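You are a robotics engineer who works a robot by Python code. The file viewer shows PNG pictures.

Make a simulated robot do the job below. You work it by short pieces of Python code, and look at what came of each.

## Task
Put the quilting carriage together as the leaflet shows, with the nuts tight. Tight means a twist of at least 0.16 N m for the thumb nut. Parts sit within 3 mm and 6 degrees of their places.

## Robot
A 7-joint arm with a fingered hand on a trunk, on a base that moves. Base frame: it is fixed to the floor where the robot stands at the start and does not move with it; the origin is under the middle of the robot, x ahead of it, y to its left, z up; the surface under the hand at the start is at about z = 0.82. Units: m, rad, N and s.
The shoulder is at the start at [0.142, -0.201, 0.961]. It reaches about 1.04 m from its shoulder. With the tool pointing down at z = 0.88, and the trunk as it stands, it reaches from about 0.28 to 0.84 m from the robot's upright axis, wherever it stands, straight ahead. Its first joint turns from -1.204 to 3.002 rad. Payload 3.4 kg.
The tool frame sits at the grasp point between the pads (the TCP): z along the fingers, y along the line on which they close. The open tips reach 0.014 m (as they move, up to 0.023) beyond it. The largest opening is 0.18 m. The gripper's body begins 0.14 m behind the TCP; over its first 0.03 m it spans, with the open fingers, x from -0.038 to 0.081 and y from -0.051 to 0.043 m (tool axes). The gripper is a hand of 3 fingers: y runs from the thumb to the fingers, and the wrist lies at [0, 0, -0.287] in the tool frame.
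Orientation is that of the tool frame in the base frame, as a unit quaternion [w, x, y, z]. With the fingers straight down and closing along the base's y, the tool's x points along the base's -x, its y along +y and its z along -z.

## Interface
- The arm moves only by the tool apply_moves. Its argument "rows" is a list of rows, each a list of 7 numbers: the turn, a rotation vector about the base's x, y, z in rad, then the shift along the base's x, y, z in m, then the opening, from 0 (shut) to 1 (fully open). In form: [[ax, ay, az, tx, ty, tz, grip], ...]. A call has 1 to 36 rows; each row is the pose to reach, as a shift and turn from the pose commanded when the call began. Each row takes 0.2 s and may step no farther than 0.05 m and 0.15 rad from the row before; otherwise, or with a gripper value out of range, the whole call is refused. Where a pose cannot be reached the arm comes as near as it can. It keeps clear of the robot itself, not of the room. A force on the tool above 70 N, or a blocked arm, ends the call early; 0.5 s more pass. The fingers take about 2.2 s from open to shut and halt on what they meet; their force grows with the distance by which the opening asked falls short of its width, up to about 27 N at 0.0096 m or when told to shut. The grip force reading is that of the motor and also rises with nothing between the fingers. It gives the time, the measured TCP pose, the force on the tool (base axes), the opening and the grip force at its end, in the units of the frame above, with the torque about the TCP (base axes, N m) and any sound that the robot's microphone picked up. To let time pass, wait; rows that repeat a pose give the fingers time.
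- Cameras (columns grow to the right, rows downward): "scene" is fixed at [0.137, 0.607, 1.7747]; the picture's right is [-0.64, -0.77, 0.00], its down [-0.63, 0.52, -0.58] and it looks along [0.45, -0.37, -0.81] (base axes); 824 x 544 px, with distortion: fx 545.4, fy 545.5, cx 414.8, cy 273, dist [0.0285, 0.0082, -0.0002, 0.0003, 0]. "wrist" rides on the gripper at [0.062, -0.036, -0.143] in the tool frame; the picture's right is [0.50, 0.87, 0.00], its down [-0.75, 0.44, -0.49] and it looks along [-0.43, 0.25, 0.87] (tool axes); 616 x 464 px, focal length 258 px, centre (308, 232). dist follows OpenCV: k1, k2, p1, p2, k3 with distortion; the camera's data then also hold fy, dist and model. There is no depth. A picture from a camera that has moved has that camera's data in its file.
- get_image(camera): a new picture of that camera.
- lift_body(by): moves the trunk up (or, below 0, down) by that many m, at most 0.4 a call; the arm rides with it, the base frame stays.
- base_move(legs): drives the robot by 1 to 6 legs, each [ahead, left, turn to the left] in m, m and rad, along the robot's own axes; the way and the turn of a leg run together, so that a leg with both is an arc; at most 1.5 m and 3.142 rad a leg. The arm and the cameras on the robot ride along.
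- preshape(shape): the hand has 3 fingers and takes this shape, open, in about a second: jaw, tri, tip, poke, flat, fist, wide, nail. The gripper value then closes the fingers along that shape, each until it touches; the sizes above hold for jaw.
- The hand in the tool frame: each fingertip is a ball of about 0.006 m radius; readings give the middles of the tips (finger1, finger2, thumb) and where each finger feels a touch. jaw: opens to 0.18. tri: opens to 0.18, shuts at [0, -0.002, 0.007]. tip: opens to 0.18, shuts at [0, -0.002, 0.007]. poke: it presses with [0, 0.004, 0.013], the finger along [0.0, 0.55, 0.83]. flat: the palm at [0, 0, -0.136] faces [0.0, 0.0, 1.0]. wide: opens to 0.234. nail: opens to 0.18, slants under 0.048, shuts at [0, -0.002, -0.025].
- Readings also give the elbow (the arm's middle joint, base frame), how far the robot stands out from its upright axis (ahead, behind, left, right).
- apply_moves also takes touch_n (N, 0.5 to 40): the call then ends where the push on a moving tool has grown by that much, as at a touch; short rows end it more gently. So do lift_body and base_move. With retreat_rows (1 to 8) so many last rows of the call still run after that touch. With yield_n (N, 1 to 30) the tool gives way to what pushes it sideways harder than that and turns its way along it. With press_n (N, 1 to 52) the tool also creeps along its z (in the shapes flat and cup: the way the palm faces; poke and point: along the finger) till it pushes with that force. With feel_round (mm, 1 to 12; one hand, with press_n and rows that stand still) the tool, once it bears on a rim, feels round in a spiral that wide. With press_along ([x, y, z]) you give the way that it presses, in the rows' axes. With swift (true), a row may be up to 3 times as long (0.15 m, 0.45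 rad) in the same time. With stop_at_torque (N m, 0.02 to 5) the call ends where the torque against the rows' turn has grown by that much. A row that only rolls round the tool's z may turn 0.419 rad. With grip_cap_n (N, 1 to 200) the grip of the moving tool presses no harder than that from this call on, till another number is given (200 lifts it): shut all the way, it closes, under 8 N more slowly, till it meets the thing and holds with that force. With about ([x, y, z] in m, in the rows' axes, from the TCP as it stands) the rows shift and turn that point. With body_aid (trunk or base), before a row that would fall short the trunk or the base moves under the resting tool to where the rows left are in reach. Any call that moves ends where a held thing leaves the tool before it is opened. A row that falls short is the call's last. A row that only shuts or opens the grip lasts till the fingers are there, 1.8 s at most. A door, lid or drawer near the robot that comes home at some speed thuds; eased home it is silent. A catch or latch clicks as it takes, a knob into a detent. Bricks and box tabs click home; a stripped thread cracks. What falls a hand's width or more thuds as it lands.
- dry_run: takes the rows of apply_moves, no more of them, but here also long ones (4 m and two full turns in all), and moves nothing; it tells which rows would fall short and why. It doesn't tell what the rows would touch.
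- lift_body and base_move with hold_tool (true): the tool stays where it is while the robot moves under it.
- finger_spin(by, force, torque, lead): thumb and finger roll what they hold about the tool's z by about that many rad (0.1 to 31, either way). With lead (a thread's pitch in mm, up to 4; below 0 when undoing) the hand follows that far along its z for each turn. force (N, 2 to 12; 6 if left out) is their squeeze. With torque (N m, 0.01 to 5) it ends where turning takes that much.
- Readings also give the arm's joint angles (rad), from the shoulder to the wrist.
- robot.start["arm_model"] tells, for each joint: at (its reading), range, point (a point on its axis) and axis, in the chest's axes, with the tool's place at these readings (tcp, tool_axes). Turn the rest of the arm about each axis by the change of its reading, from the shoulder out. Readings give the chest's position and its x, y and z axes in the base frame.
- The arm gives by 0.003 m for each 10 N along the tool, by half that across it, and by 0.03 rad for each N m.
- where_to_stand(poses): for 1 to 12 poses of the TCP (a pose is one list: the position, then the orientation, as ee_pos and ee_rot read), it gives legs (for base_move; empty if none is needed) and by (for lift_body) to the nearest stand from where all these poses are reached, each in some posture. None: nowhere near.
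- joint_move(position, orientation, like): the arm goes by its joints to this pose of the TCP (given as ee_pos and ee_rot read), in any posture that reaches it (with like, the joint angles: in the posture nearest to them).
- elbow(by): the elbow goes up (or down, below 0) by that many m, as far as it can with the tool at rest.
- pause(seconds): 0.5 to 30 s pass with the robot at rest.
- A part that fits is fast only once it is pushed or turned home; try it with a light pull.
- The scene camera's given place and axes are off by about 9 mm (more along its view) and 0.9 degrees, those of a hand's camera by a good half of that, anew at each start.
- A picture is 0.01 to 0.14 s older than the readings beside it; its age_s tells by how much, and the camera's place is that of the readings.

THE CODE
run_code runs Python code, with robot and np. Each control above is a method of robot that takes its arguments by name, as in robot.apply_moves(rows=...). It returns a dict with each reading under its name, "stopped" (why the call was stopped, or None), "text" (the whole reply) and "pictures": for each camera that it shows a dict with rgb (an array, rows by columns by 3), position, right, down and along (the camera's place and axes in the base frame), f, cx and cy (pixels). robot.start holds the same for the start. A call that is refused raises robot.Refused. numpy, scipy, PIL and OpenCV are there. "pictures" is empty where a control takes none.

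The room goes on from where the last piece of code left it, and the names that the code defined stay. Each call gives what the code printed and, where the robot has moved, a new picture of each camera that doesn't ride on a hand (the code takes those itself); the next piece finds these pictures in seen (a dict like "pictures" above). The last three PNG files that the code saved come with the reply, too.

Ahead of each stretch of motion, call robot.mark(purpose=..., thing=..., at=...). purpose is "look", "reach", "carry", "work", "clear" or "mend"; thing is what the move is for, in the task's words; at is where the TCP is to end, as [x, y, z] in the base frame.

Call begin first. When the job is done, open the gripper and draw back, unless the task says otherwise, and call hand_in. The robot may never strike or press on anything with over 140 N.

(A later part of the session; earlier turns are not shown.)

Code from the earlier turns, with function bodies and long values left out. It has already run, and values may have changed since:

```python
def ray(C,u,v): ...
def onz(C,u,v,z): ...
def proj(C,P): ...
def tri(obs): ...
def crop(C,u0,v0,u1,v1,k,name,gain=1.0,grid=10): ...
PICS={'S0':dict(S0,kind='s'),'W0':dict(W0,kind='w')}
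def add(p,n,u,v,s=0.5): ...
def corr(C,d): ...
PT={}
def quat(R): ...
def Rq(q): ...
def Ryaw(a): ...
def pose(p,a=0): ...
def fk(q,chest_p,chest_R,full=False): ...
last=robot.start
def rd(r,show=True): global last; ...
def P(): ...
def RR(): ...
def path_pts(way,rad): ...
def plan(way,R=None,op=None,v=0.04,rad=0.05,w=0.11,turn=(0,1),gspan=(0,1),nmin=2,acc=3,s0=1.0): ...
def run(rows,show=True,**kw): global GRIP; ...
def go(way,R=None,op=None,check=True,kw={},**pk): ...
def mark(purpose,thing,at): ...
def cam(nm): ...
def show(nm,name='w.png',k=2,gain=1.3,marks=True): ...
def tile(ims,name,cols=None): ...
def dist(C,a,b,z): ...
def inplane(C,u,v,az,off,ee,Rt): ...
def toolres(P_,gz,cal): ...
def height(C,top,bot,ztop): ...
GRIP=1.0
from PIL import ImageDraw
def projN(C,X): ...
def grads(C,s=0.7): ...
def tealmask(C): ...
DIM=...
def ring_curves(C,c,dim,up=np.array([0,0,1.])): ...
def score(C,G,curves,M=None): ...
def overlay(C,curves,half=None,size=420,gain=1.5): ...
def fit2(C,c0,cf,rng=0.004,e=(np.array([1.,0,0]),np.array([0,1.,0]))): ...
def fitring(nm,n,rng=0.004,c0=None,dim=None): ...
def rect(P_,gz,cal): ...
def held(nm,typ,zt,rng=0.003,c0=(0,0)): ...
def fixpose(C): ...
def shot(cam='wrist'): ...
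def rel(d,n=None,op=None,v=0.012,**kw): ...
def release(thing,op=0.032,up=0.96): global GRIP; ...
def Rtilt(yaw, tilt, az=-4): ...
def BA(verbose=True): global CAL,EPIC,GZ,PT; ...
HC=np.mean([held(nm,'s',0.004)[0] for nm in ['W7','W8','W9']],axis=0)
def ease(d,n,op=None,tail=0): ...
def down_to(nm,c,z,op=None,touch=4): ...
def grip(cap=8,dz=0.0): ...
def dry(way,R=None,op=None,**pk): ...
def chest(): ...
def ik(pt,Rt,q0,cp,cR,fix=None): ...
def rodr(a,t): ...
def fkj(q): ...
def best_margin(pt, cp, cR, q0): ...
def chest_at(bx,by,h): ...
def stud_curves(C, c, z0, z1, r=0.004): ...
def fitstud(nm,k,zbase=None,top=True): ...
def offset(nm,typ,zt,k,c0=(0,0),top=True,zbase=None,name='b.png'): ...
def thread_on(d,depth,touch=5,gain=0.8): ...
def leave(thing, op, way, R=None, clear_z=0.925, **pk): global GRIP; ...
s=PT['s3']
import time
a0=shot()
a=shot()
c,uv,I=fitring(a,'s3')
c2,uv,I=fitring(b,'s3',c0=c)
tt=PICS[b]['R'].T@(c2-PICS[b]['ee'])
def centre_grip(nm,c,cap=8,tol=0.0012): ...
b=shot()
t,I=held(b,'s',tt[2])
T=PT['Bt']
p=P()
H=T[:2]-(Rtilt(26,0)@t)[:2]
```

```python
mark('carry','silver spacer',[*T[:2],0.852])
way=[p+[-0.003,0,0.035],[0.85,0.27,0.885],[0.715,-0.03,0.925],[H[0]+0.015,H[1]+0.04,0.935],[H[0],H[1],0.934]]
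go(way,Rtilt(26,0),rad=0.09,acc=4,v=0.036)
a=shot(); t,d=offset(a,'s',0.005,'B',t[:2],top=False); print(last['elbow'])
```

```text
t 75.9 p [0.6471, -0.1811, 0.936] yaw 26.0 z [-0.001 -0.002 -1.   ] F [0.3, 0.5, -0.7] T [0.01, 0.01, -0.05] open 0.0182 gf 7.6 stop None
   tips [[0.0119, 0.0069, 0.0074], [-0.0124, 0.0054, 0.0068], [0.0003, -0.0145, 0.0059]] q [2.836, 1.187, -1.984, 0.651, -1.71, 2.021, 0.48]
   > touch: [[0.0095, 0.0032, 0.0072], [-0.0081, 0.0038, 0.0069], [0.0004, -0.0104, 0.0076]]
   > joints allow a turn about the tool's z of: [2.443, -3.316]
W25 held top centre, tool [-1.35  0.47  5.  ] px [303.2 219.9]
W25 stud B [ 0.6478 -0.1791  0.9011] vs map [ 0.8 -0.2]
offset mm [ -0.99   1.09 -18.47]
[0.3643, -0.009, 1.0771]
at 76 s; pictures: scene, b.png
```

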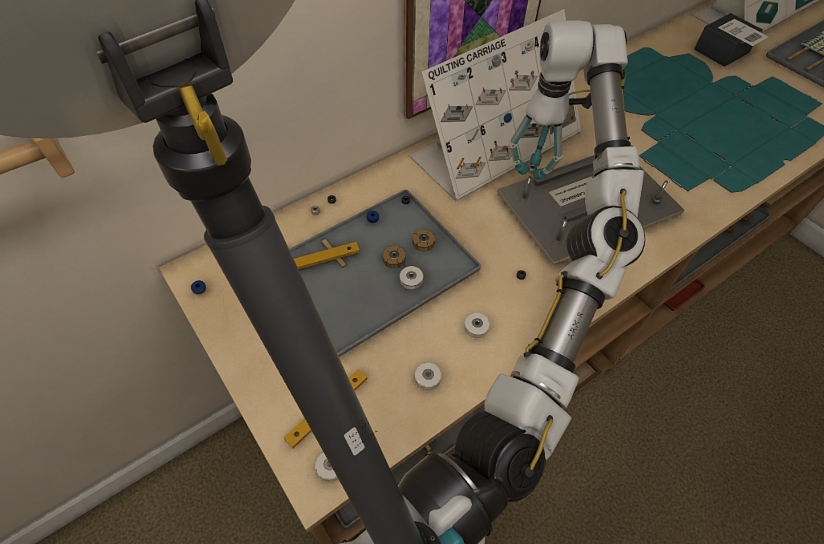

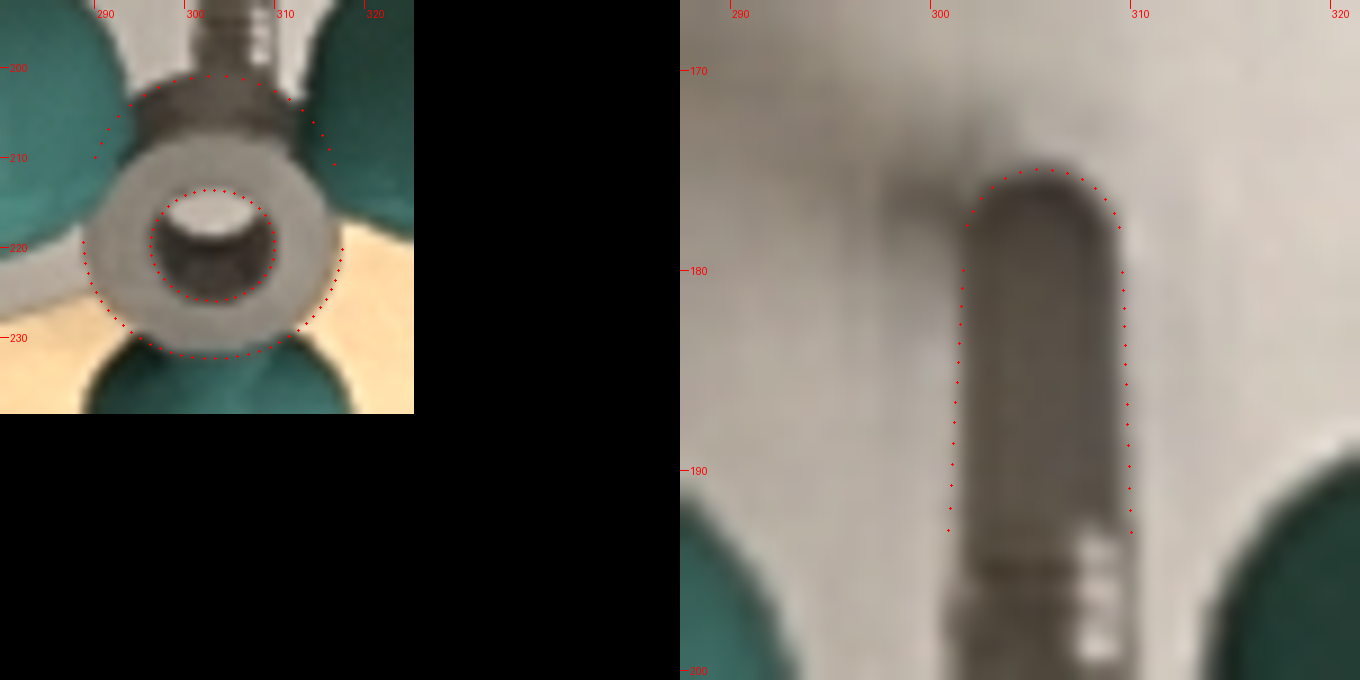

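```python
run(ease([d[0]*0.8,d[1]*0.8,d[2]+0.005],3))
a=shot(); t,d=offset(a,'s',0.005,'B',t[:2],top=False)
if np.linalg.norm(d[:2])<0.002:
    thread_on(d,PICS[a]['ee'][2]-0.8515)
    a=shot(); print(a,PICS[a]['ee']); crop(PICS[a],254,170,354,290,6,'a.png',1.5,5)
```

```text
t 76.9 p [0.6464, -0.1798, 0.9216] yaw 25.9 z [-0.002 -0.    -1.   ] F [-0.8, 0.6, -0.8] T [0.01, -0.05, -0.01] open 0.0182 gf 8.2 stop None
   tips [[0.0119, 0.0069, 0.0074], [-0.0124, 0.0054, 0.0068], [0.0003, -0.0145, 0.0059]] q [2.824, 1.22, -1.979, 0.7, -1.707, 2.007, 0.506]
   > touch: [[0.0092, 0.0034, 0.0065], [-0.008, 0.004, 0.0066], [0.0001, -0.0107, 0.0071]]
   > joints allow a turn about the tool's z of: [2.443, -3.491]
W26 held top centre, tool [-1.01  0.34  5.  ] px [303.2 219.4]
W26 stud B [ 0.6491 -0.178   0.9011] vs map [2.  0.9]
offset mm [ 0.19  1.28 -5.06]
t 81.1 p [0.6468, -0.1783, 0.8534] yaw 25.9 z [-0.002 -0.002 -1.   ] F [-0.3, -0.1, 1.0] T [0.03, 0.0, 0.03] open 0.0181 gf 7.4 stop None
   tips [[0.0108, 0.0066, 0.007], [-0.0124, 0.0054, 0.0068], [-0.0002, -0.0155, 0.007]] q [2.73, 1.339, -1.96, 0.862, -1.674, 1.913, 0.586]
   > touch: [[0.0085, 0.0036, 0.0074], [-0.0087, 0.0033, 0.0081], [0.0002, -0.0114, 0.0072]]
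   > joints allow a turn about the tool's z of: [2.443, -3.491]
W27 [ 0.648  -0.177   0.8519]
at 81 s; pictures: scene, b.png, a.png
```

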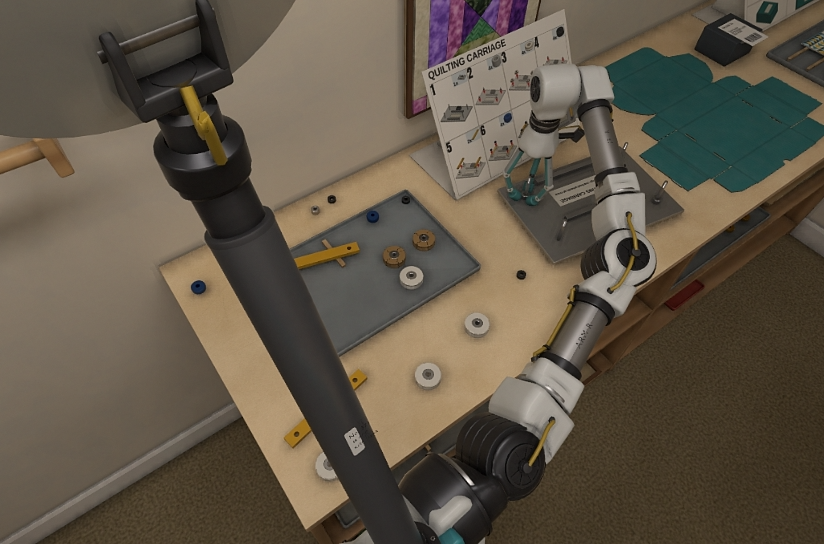

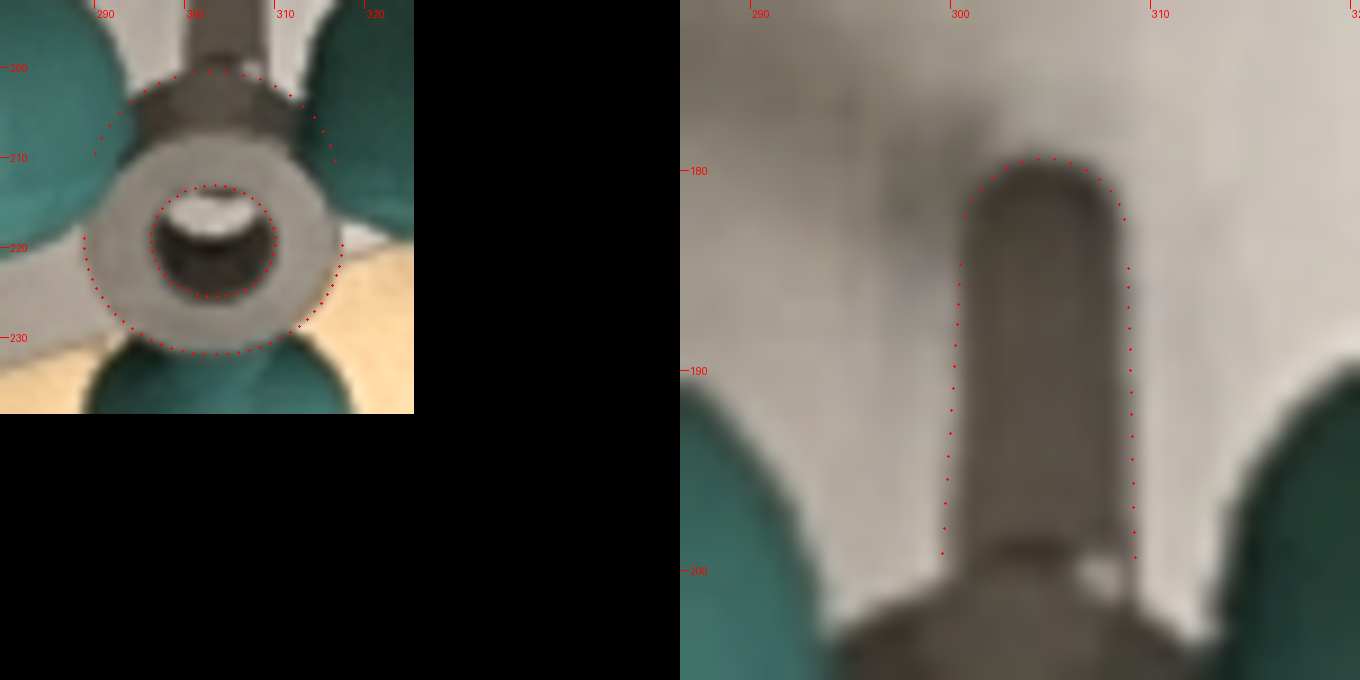

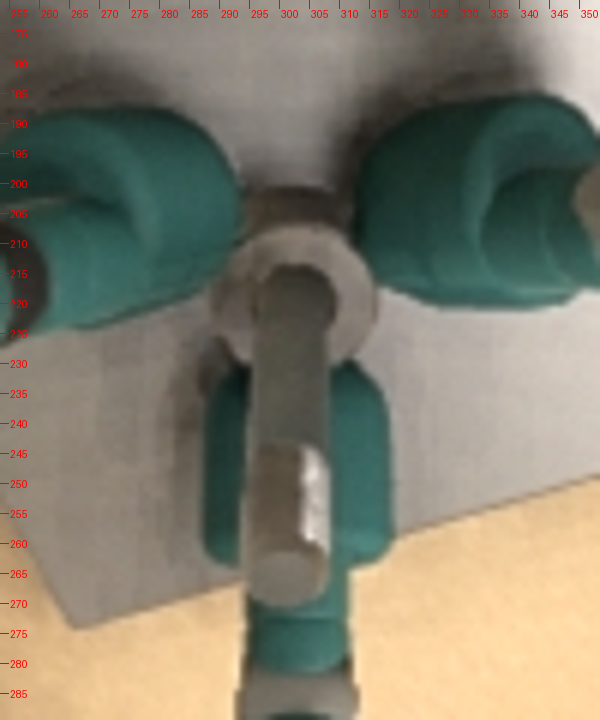

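```python
ims=[]
def wristviz(C,ee,Rt,half=60,k=6):
    w_=ee-0.287*Rt[:,2]; u,v=proj(C,w_); u0=int(max(0,u-half)); v0=int(max(0,v-half))
    I=crop(C,u0,v0,u0+2*half,v0+2*half,k,None,1.3,0); d=ImageDraw.Draw(I); tt=np.linspace(0,2*np.pi,60)
    for dz,col in [(0,(255,0,0)),(-0.05,(0,255,0))]:
        for uv in projN(C,w_+np.c_[0.05*np.cos(tt),0.05*np.sin(tt),np.full(60,dz)]):
            x,y=(uv-[u0,v0]+0.5)*k; d.ellipse([x-2,y-2,x+2,y+2],fill=col)
    x,y=(np.array([u,v])-[u0,v0]+0.5)*k; x2,y2=(proj(C,w_+[0.05,0,0])-[u0,v0]+0.5)*k; d.line([x,y,x2,y2],fill=(0,0,255),width=2)
    return I
b=shot('scene')
tile([wristviz(cam(n),PICS[n]['ee'],PICS[n]['R']) for n in ['S4',b]],'a.png')
```

```text
at 81 s; pictures: a.png
```

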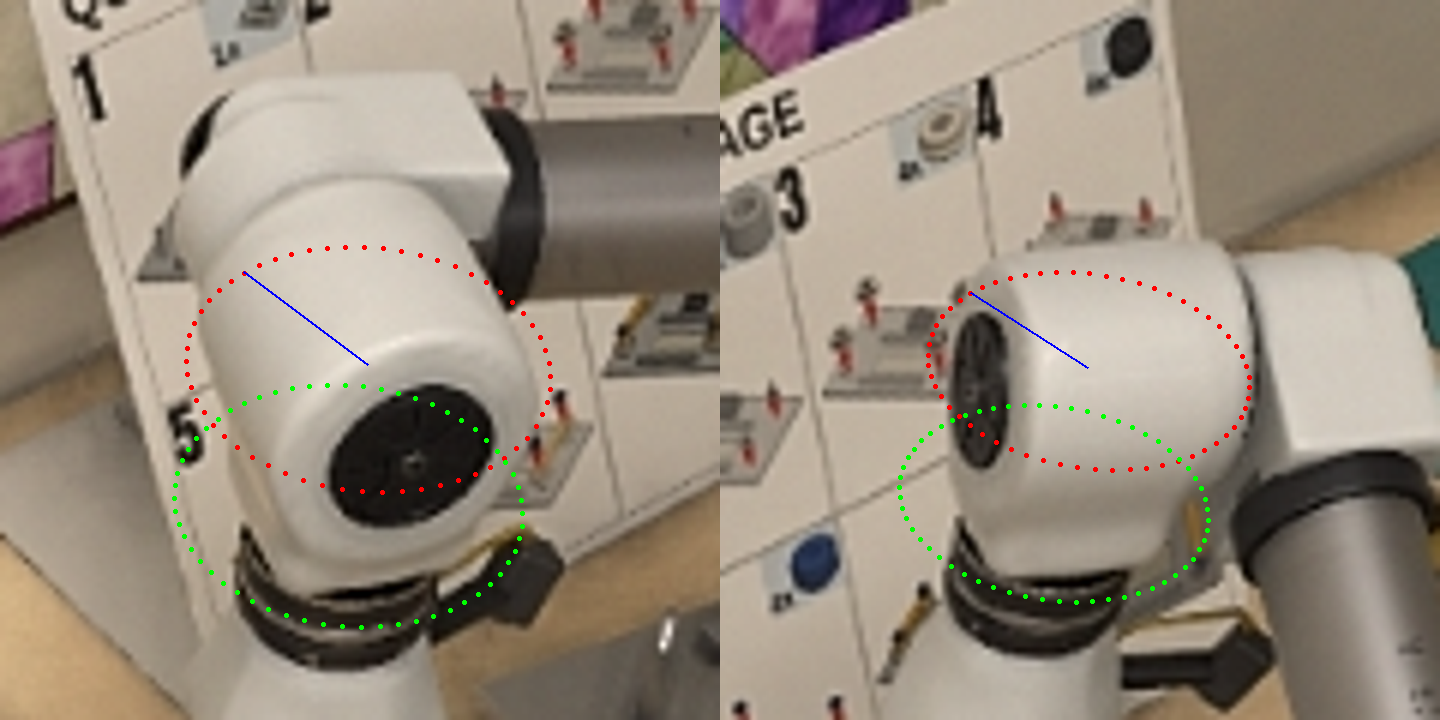

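```python
WN=np.array([1,-0.0788,0]); WN/=np.linalg.norm(WN); WP=np.array([1.018,0.56,0])
def wallgap():
    cp,cR=chest(); p_,R_,ps,ax=fk(last['joint angles'],cp,cR,True); w_=P()-0.287*RR()[:,2]; a6=ax[5]
    out=[]
    for s_ in (0.04,-0.10):
        c_=w_+a6*s_; out.append(round(float((WP-c_)@WN-0.043*np.sqrt(1-(a6@WN)**2)),4))
    return out,np.round(a6,2)
print(wallgap())
def leave(thing,op,way,R=None,top=0.936,purpose='clear',**pk):
    # open and rise straight past the stud's tip, then flow on along way
    global GRIP
    p=P(); mark(purpose,thing,way[-1]); g=op/0.18; g0=GRIP; GRIP=g
    pk.setdefault('rad',0.012)
    rows=[[0,0,0,0,0,0,g]]+plan([[p[0],p[1],top]]+list(way),R,**pk)
    t=robot.dry_run(rows=rows)['text']
    if not t.startswith('every row'): print('NOT RUN',t); GRIP=g0; raise RuntimeError
    return run(rows)
def path_pts(way,rad):
    way=[np.array(w,float) for w in way]; out=[way[0]]
    rads=list(rad) if np.ndim(rad) else [rad]
    for i in range(1,len(way)-1):
        r_=rads[min(i-1,len(rads)-1)]
        a_,b_,c_=way[i-1],way[i],way[i+1]
        la,lc=np.linalg.norm(b_-a_),np.linalg.norm(c_-b_)
        ra=min(r_,la*0.5); rc=min(r_,lc*0.5)
        p0=b_+(a_-b_)/max(la,1e-9)*ra; p1=b_+(c_-b_)/max(lc,1e-9)*rc
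        for t_ in np.linspace(0,1,12): out.append((1-t_)**2*p0+2*t_*(1-t_)*b_+t_*t_*p1)
    out.append(way[-1]); return np.array(out)
release('silver spacer',op=0.033,up=0.932)
s=PT['s2']; mark('reach','silver spacer',[*s[:2],0.835])
go([[0.70,-0.03,0.928],[0.78,0.12,0.905],[s[0]-0.035,s[1],0.885],[s[0]-0.002,s[1],0.87]],Rtilt(26,3),rad=0.08,acc=4,v=0.038)
a=shot(); show(a); c,uv,I=fitring(a,'s2'); I.save('a.png'); print(PICS[a]['ee'],wallgap())
```

```text
([0.2555, 0.3168], array([ 0.51,  0.86, -0.  ]))
t 83.6 p [0.6463, -0.1787, 0.9318] yaw 25.9 z [-0.002 -0.002 -1.   ] F [-0.1, -0.2, -0.3] T [0.01, 0.03, 0.01] open 0.0328 gf 0.0 stop None
   tips [[0.0183, 0.0108, 0.0069], [-0.0194, 0.0113, 0.0064], [0.0002, -0.0224, 0.0067]] q [2.808, 1.21, -1.92, 0.682, -1.744, 2.032, 0.494]
   > joints allow a turn about the tool's z of: [2.443, -3.491]
t 87.5 p [0.932, 0.2179, 0.8668] yaw 26.3 z [ 0.051  0.002 -0.999] F [-0.2, 0.2, 0.4] T [-0.02, -0.03, -0.01] open 0.0328 gf 0.1 stop None
   tips [[0.0183, 0.0108, 0.0069], [-0.0194, 0.0113, 0.0064], [0.0002, -0.0224, 0.0067]] q [2.356, 0.531, -1.848, 0.606, -1.325, 1.724, 1.166]
   > joints allow a turn about the tool's z of: [1.745, -4.014]
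W29 s2 [0.932  0.2194 0.8296] d [-0.1  0.8] px [305.1 202.3]
[0.9299 0.2173 0.867 ] ([0.036, 0.0176], array([-0.05,  1.  , -0.  ]))
at 88 s; pictures: scene, w.png, a.png
```

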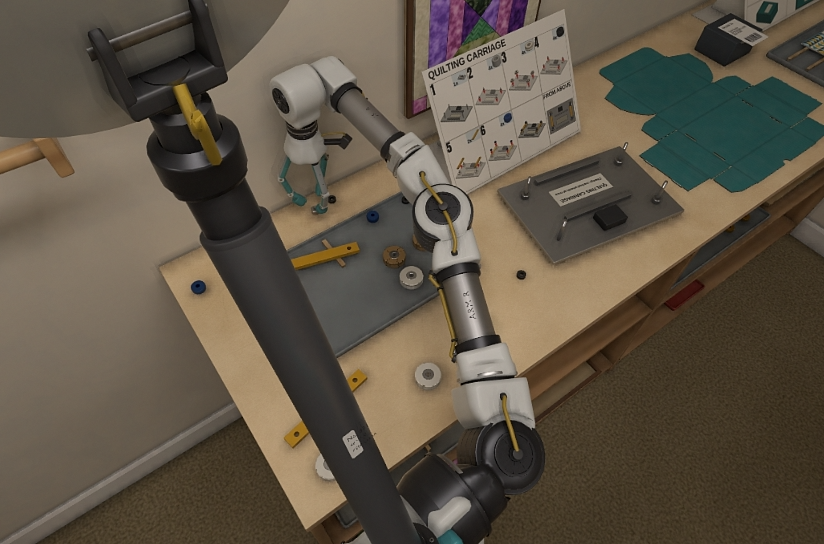

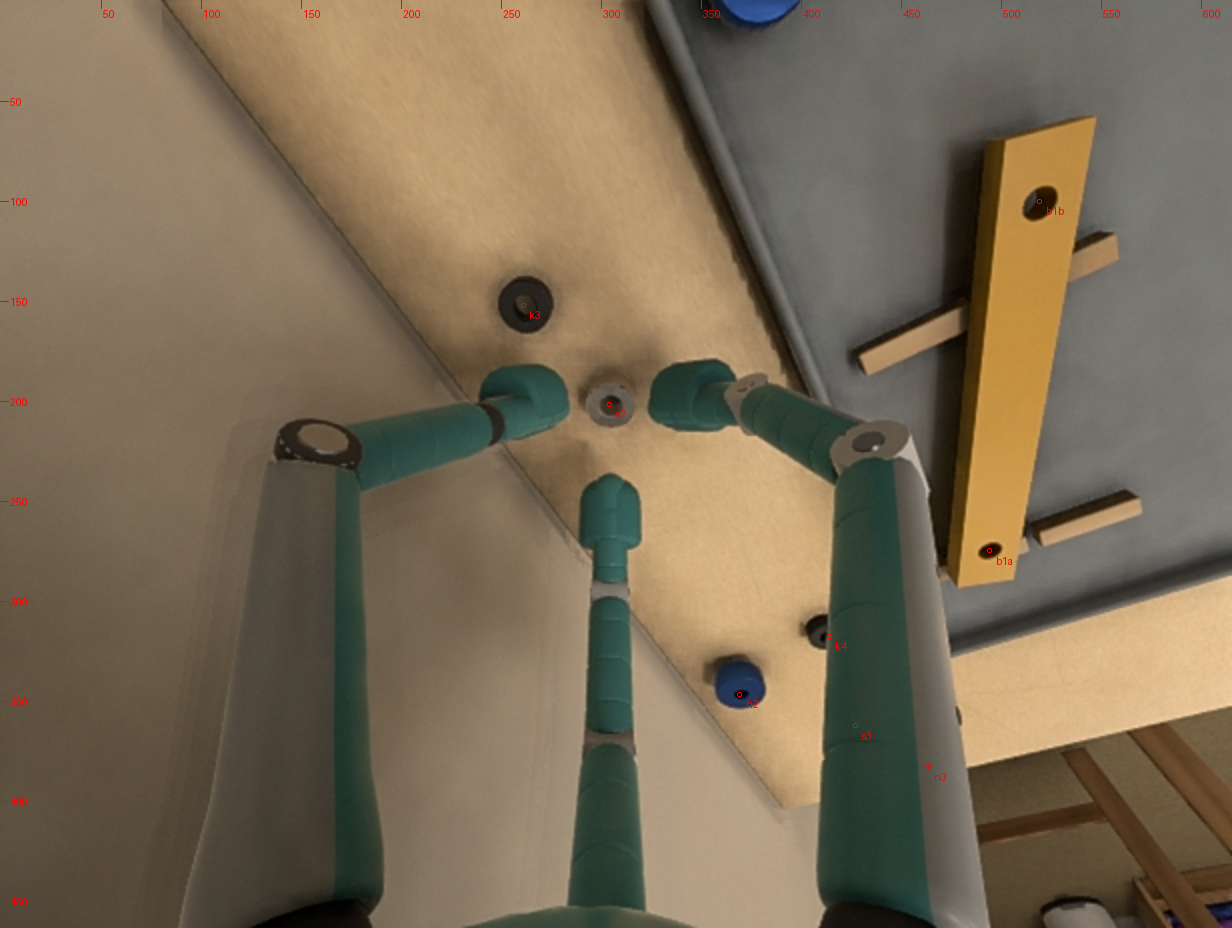

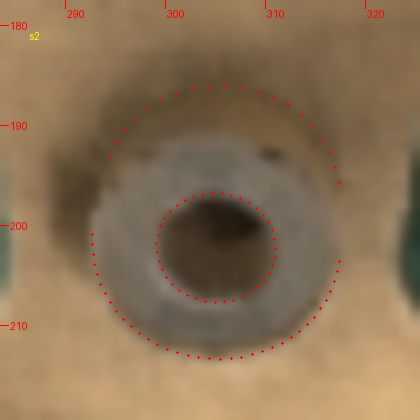

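```python
add(a,'s2',*uv,0.4)
for n in ['k3','n2','b1a','b1b']:
    c_,uv_,I=fitring(a,n); add(a,n,*uv_,0.4)
HC[2]=0.007
def down_to(nm,c,z,op=None,touch=4):
    C=PICS[nm]; d=np.array([c[0],c[1],0])-(C['ee']+C['R']@HC); d[2]=z-(C['ee'][2]+C['ee_read'][2])/2; print('down by',d)
    return run(ease(d,max(3,int(abs(d[2])/0.008)),op),touch_n=touch)
UPT=np.array([0,0,-1.])
def held(nm,typ,zt,rng=0.003,c0=(0,0)):
    C=cam(nm); ee,Rt=PICS[nm]['ee'],PICS[nm]['R']; up=Rt@UPT
    c=fit2(C,ee+Rt@np.array([*c0,zt]),lambda c:ring_curves(C,c,DIM[typ],up),rng,e=(Rt[:,0],Rt[:,1]))
    t=Rt.T@(c-ee); print(nm,'held top centre, tool',np.round(t*1000,2),'px',proj(C,c).round(1))
    return t,overlay(C,ring_curves(C,c,DIM[typ],up))
def offset(nm,typ,zt,k,c0=(0,0),top=True,zbase=None,name='b.png'):
    t,I=held(nm,typ,zt,c0=c0); st,I2=fitstud(nm,k,zbase,top); tile([I,I2],name)
    C=PICS[nm]; ring=C['ee']+C['R']@(t-UPT*DIM[typ][2]); d=st-ring; print('offset mm',np.round(d*1000,2)); return t,d
down_to(a,c,0.8355,op=0.032)
b=shot(); c2,uv,I=fitring(b,'s2',c0=c); tt=PICS[b]['R'].T@(c2-PICS[b]['ee']); print(PICS[b]['ee'],tt-HC)
centre_grip(b,c2); UPT=Rtilt(26,3).T@[0,0,1]
b=shot(); t,I=held(b,'s',tt[2]); I.save('a.png'); ZT=tt[2]
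assert 0.012<last['opening']<0.023
T=PT['At']; mark('carry','silver spacer',[*T[:2],0.852]); p=P()
go([p+[-0.003,0,0.03],[0.76,0.12,0.872]],Rtilt(26,3),rad=0.025,v=0.034)
```

```text
W29 k3 [0.9372 0.1699 0.827 ] d [-0.   0.8] px [261.9 153.2]
W29 n2 [0.9684 0.4026 0.8353] d [-0.8  0.2] px [370.  346.4]
W29 b1a [0.8289 0.3622 0.8414] d [-0.3  0.3] px [494.9 275. ]
W29 b1b [0.7822 0.2311 0.8413] d [0.2 0.8] px [519.4 101.5]
down by [ 0.0015  0.001  -0.0314]
t 89.2 p [0.9302, 0.2189, 0.8362] yaw 26.3 z [ 0.051  0.002 -0.999] F [0.1, -0.4, 0.7] T [-0.01, 0.01, 0.01] open 0.0328 gf 0.0 stop None
   tips [[0.0183, 0.0108, 0.0069], [-0.0194, 0.0113, 0.0064], [0.0002, -0.0224, 0.0067]] q [2.32, 0.557, -1.845, 0.665, -1.333, 1.676, 1.197]
   > joints allow a turn about the tool's z of: [1.745, -4.189]
W30 s2 [0.9334 0.22   0.8296] d [1.4 0.6] px [303.9 217.8]
[0.9326 0.2189 0.8372] [-0.0002 -0.0001  0.0006]
t 91.4 p [0.9302, 0.2191, 0.8359] yaw 26.3 z [ 0.051 -0.    -0.999] F [0.6, -0.1, -0.1] T [-0.02, 0.03, -0.02] open 0.0164 gf 5.7 stop None
   tips [[0.0129, 0.0077, 0.0073], [-0.0131, 0.0078, 0.006], [0.0002, -0.0121, 0.0072]] q [2.32, 0.557, -1.845, 0.667, -1.333, 1.676, 1.199]
   > mean force: [0.14, -0.11, 0.17]
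   > touch: [[0.0082, 0.0058, 0.0072], [-0.0087, 0.0051, 0.0059], [0.0012, -0.0075, 0.0072]]
   > joints allow a turn about the tool's z of: [1.745, -4.189]
W31 held top centre, tool [-1.43  3.24  7.61] px [306.6 220. ]
t 93.7 p [0.7622, 0.1195, 0.8728] yaw 25.8 z [ 0.055 -0.008 -0.998] F [0.5, -0.3, -0.8] T [-0.01, 0.02, 0.0] open 0.0158 gf 5.0 stop None
   tips [[0.0133, 0.009, 0.0064], [-0.0127, 0.0078, 0.007], [0.0002, -0.0121, 0.0072]] q [2.52, 1.084, -1.827, 1.344, -1.407, 1.787, 1.365]
   > touch: [[0.009, 0.0059, 0.0063], [-0.0096, 0.0062, 0.0069], [0.0004, -0.0077, 0.0072]]
   > joints allow a turn about the tool's z of: [1.571, -4.363]
at 94 s; pictures: scene, a.png
```

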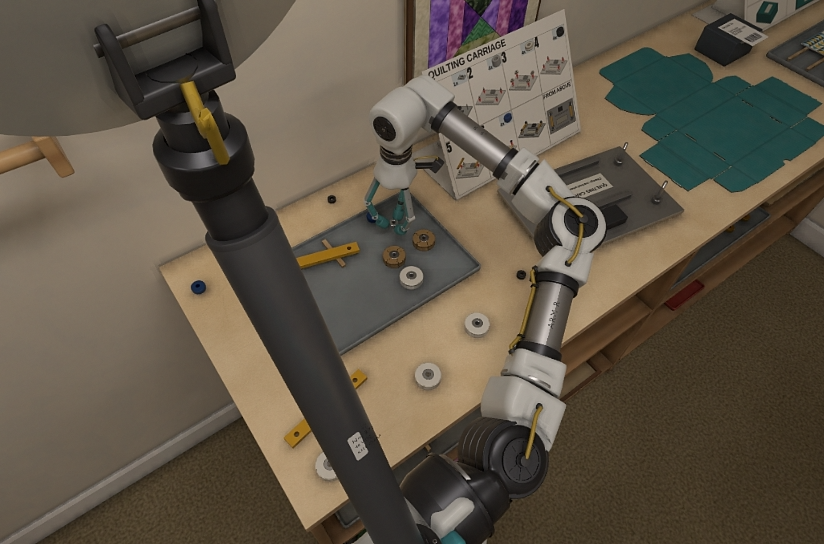

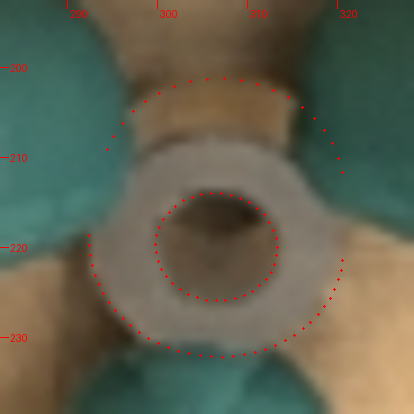

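```python
ZT=0.0067
rd(robot.lift_body(by=0.16)); print(last['chest position'])
H=T[:2]-(Rtilt(26,3)@t)[:2]
go([[0.62,-0.04,0.975],[H[0]+0.02,H[1]+0.02,0.95],[H[0],H[1],0.942]],Rtilt(26,3),rad=0.08,acc=4,v=0.036)
a=shot(); t,d=offset(a,'s',ZT,'A',t[:2],top=False)
```

```text
t 95.4 p [0.7597, 0.1203, 0.8965] yaw 25.7 z [ 0.063 -0.004 -0.998] F [0.3, 0.2, 0.0] T [0.0, -0.02, 0.01] open 0.0158 gf 5.6 stop None
   tips [[0.0133, 0.009, 0.0064], [-0.0127, 0.0078, 0.007], [0.0002, -0.0121, 0.0072]] q [2.55, 1.073, -1.806, 1.321, -1.403, 1.831, 1.358]
   > touch: [[0.0089, 0.0063, 0.0065], [-0.009, 0.0056, 0.0064], [-0.0002, -0.0084, 0.0076]]
   > out of reach, approached as far as the arm can: row 1
[0.2244, 0.5328, 0.9739]
NOT RUN: would fall short: row 7, 8, 9, 10, 11, 12, 13, 14 (row 7: joint 1, 6 at its end (1 is at the shoulder); short by 0.018 m and 0.0 rad; another posture of the arm reaches the last pose; with body_aid the robot looks for a place from which the rows are in reach)
fingertips at the last pose, as now bent (base frame): [[0.496, -0.145, 0.935], [0.52, -0.135, 0.936], [0.517, -0.159, 0.936]]
Traceback (most recent call last):
  File "code46", line 5, in <module>
    go([[0.62,-0.04,0.975],[H[0]+0.02,H[1]+0.02,0.95],[H[0],H[1],0.942]],Rtilt(26,3),rad=0.08,acc=4,v=0.036)
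    ~~^^^^^^^^^^^^^^^^^^^^^^^^^^^^^^^^^^^^^^^^^^^^^^^^^^^^^^^^^^^^^^^^^^^^^^^^^^^^^^^^^^^^^^^^^^^^^^^^^^^^^^
  File "code7", line 48, in go
    if not t.startswith('every row'): print('NOT RUN:',t); raise RuntimeError('reach')
                                                           ^^^^^^^^^^^^^^^^^^^^^^^^^^^
RuntimeError: reach
at 95 s; pictures: scene
```

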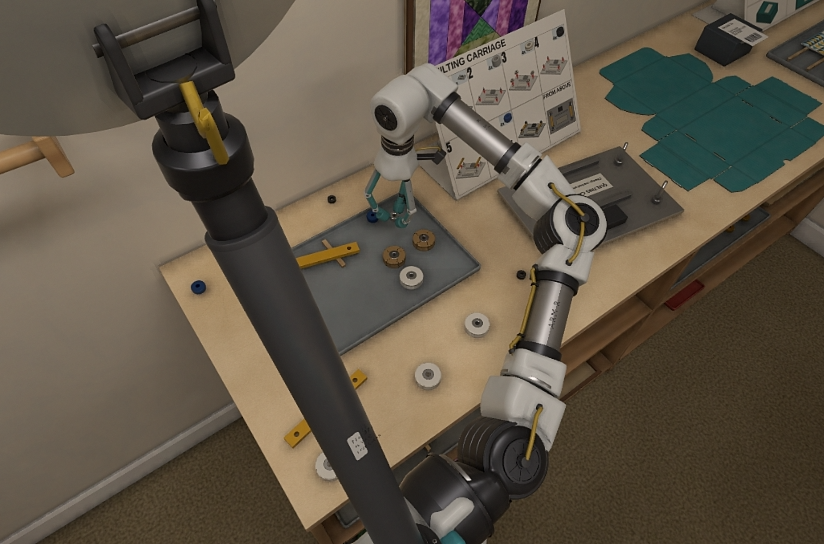

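```python
rd(robot.lift_body(by=0.15,hold_tool=True)); print(last['chest position'],last['trunk travel left (down, up)'])
way=[[0.63,-0.02,0.945],[H[0]+0.02,H[1]+0.02,0.946],[H[0],H[1],0.942]]
print(dry(way,Rtilt(26,3),rad=0.08,acc=4,v=0.036))
```

```text
t 98.2 p [0.7593, 0.1204, 0.8954] yaw 25.7 z [ 0.063 -0.004 -0.998] F [0.6, -0.6, -1.1] T [0.01, -0.01, 0.01] open 0.0166 gf 5.4 stop None
   tips [[0.0128, 0.0085, 0.0066], [-0.0133, 0.0077, 0.0061], [0.0002, -0.0121, 0.0072]] q [2.065, 0.976, -1.953, 1.185, -1.381, 1.492, 1.29]
   > touch: [[0.0086, 0.0063, 0.0068], [-0.009, 0.0058, 0.0057], [0.0013, -0.0079, 0.0076]]
[0.1484, 0.5317, 1.1224] [-0.231, 0.312]
(14, 'every row is in reach')
at 98 s; pictures: scene
```

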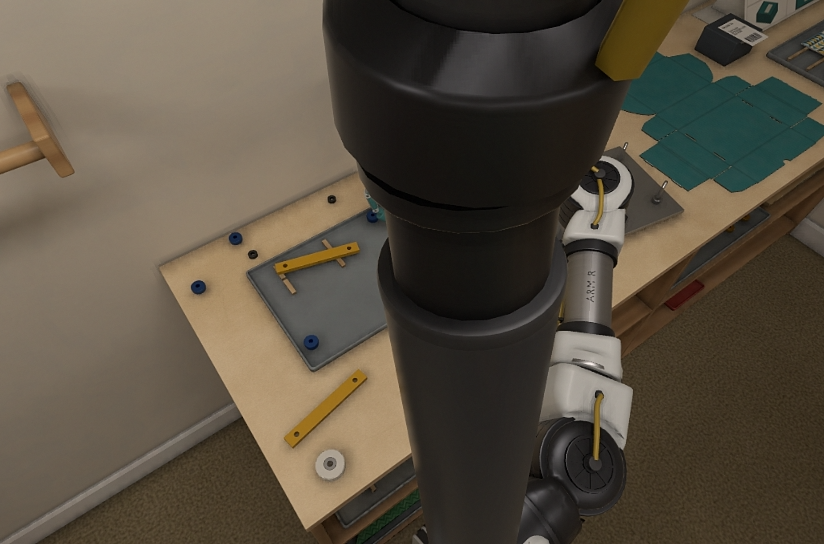

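```python
go(way,Rtilt(26,3),rad=0.08,acc=4,v=0.036)
a=shot(); t,d=offset(a,'s',ZT,'A',t[:2],top=False)
```

```text
t 101.4 p [0.5117, -0.1482, 0.944] yaw 26.3 z [ 0.05  -0.005 -0.999] F [0.9, 0.5, -0.4] T [0.01, -0.01, 0.0] open 0.0161 gf 5.8 stop None
   tips [[0.0128, 0.0085, 0.0066], [-0.0133, 0.0077, 0.0061], [0.0002, -0.0121, 0.0072]] q [2.264, 1.641, -1.735, 1.295, -1.707, 1.866, 0.744]
   > touch: [[0.0088, 0.0062, 0.0068], [-0.0094, 0.005, 0.0058], [0.0014, -0.0076, 0.0073]]
   > joints allow a turn about the tool's z of: [2.269, -3.665]
W32 held top centre, tool [-1.26  2.76  6.7 ] px [306.1 220.1]
W32 stud A [ 0.5134 -0.1434  0.9014] vs map [1.9 0.4]
offset mm [  0.85   2.1  -25.32]
at 101 s; pictures: scene, b.png
```

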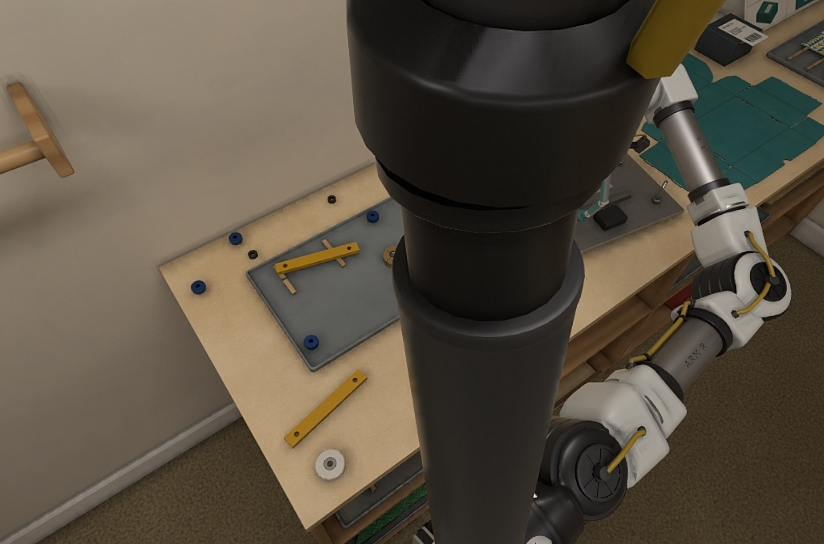

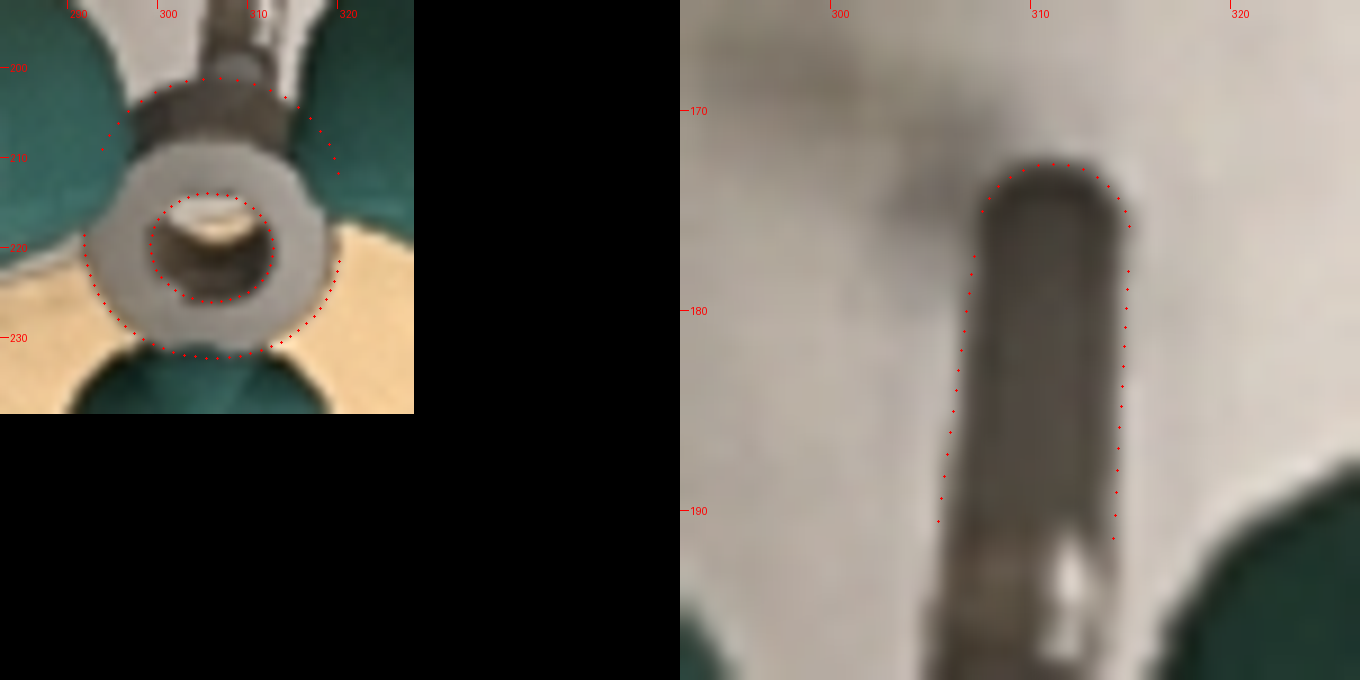

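```python
run(ease([d[0]*0.85,d[1]*0.85,d[2]+0.005],3))
a=shot(); t,d=offset(a,'s',ZT,'A',t[:2],top=False)
if np.linalg.norm(d[:2])<0.002:
    thread_on(d,PICS[a]['ee'][2]-0.8530)
    a=shot(); print(a,PICS[a]['ee']); crop(PICS[a],254,170,354,290,6,'a.png',1.5,5)
```

```text
t 102.4 p [0.5109, -0.1453, 0.9233] yaw 26.2 z [ 0.051 -0.007 -0.999] F [0.0, 0.5, 0.0] T [0.02, -0.03, 0.01] open 0.0161 gf 5.5 stop None
   tips [[0.0128, 0.0085, 0.0066], [-0.0133, 0.0077, 0.0061], [0.0002, -0.0121, 0.0072]] q [2.231, 1.656, -1.754, 1.318, -1.691, 1.817, 0.759]
   > touch: [[0.0091, 0.0061, 0.0071], [-0.0097, 0.0044, 0.0069], [0.0006, -0.0072, 0.0068]]
   > joints allow a turn about the tool's z of: [2.269, -3.665]
W33 held top centre, tool [-1.34  2.77  6.7 ] px [306.  220.2]
W33 stud A [ 0.5121 -0.1433  0.9014] vs map [0.6 0.4]
offset mm [ 0.34 -0.79 -5.09]
t 106.2 p [0.5114, -0.1443, 0.8535] yaw 26.2 z [ 0.053 -0.006 -0.999] F [0.7, -1.1, 0.7] T [-0.04, 0.05, -0.01] open 0.0162 gf 6.9 stop None
   tips [[0.0121, 0.008, 0.0075], [-0.0133, 0.0074, 0.0058], [0.0002, -0.0121, 0.0072]] q [2.117, 1.693, -1.833, 1.347, -1.641, 1.634, 0.768]
   > touch: [[0.0088, 0.0058, 0.0069], [-0.0084, 0.0052, 0.0052], [0.0, -0.0082, 0.0067]]
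   > joints allow a turn about the tool's z of: [2.094, -3.665]
W34 [ 0.5115 -0.1457  0.8538]
at 106 s; pictures: scene, b.png, a.png
```

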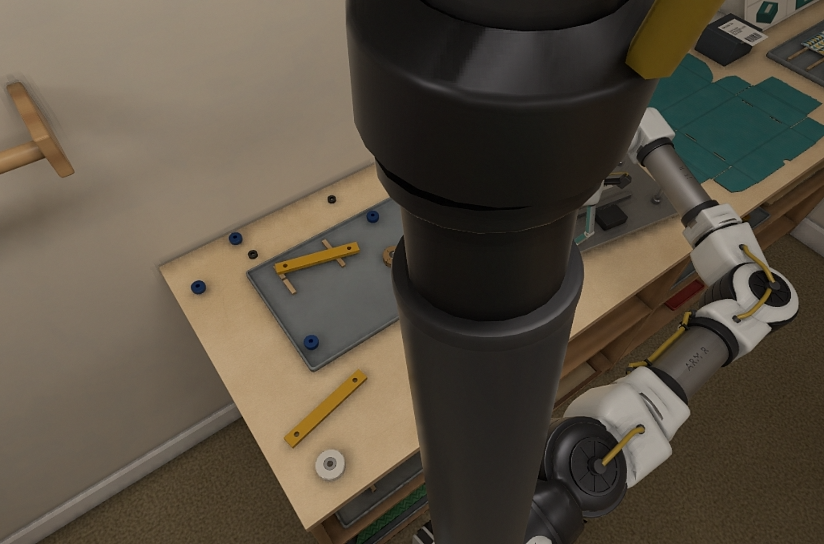

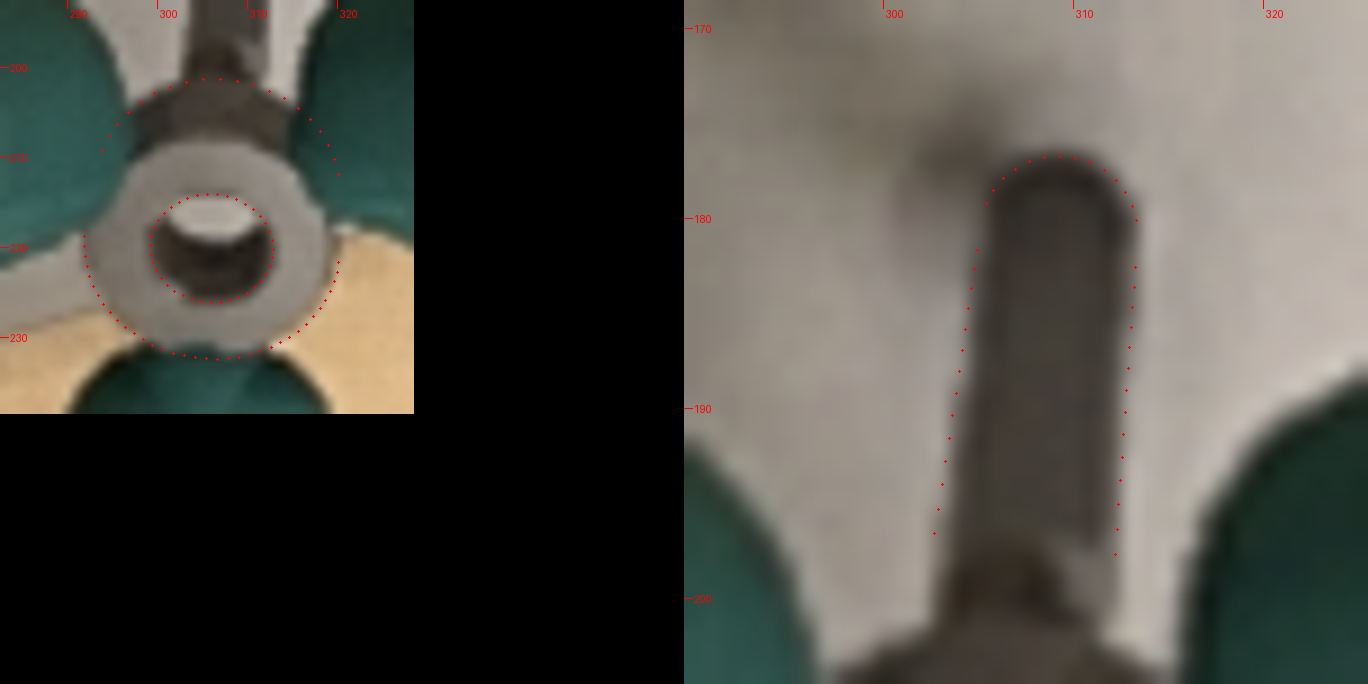

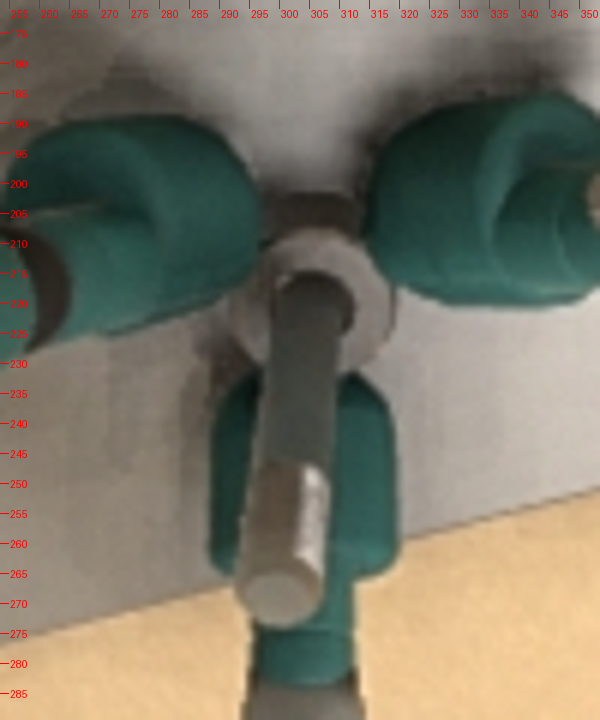

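```python
UPT=np.array([0,0,-1.])
release('silver spacer',op=0.033,up=0.932)
s=PT['w3']; mark('reach','white wheel',[*s[:2],0.8355])
go([[0.53,0.15,0.94],[s[0]+0.02,s[1]-0.05,0.90],[s[0],s[1],0.875]],Rtilt(56,0),op=0.064,rad=0.1,acc=4,v=0.04)
a=shot(); show(a); c,uv,I=fitring(a,'w3'); I.save('a.png'); print(PICS[a]['ee'])
```

```text
t 108.8 p [0.5119, -0.1454, 0.9317] yaw 26.3 z [ 0.053 -0.006 -0.999] F [-0.2, 0.9, 0.9] T [0.04, 0.0, 0.0] open 0.0322 gf 0.1 stop None
   tips [[0.0201, 0.0113, 0.0068], [-0.0206, 0.0117, 0.0076], [0.001, -0.0228, 0.007]] q [2.154, 1.649, -1.669, 1.312, -1.686, 1.827, 0.757]
   > joints allow a turn about the tool's z of: [2.269, -3.665]
t 114.2 p [0.434, 0.5236, 0.8754] yaw 55.8 z [-0.004 -0.002 -1.   ] F [-0.4, 0.1, 0.0] T [-0.03, 0.01, 0.03] open 0.0619 gf 0.0 stop None
   tips [[0.0327, 0.0195, 0.0073], [-0.0324, 0.0189, 0.008], [0.0006, -0.038, 0.0075]] q [1.983, 0.492, -1.772, 2.201, -1.407, 1.377, 2.26]
   > joints allow a turn about the tool's z of: [1.222, -5.236]
W35 w3 [0.4328 0.5262 0.8358] d [-0.7  2. ] px [306.5 202.6]
[0.4347 0.523  0.8753]
at 114 s; pictures: scene, w.png, a.png
```

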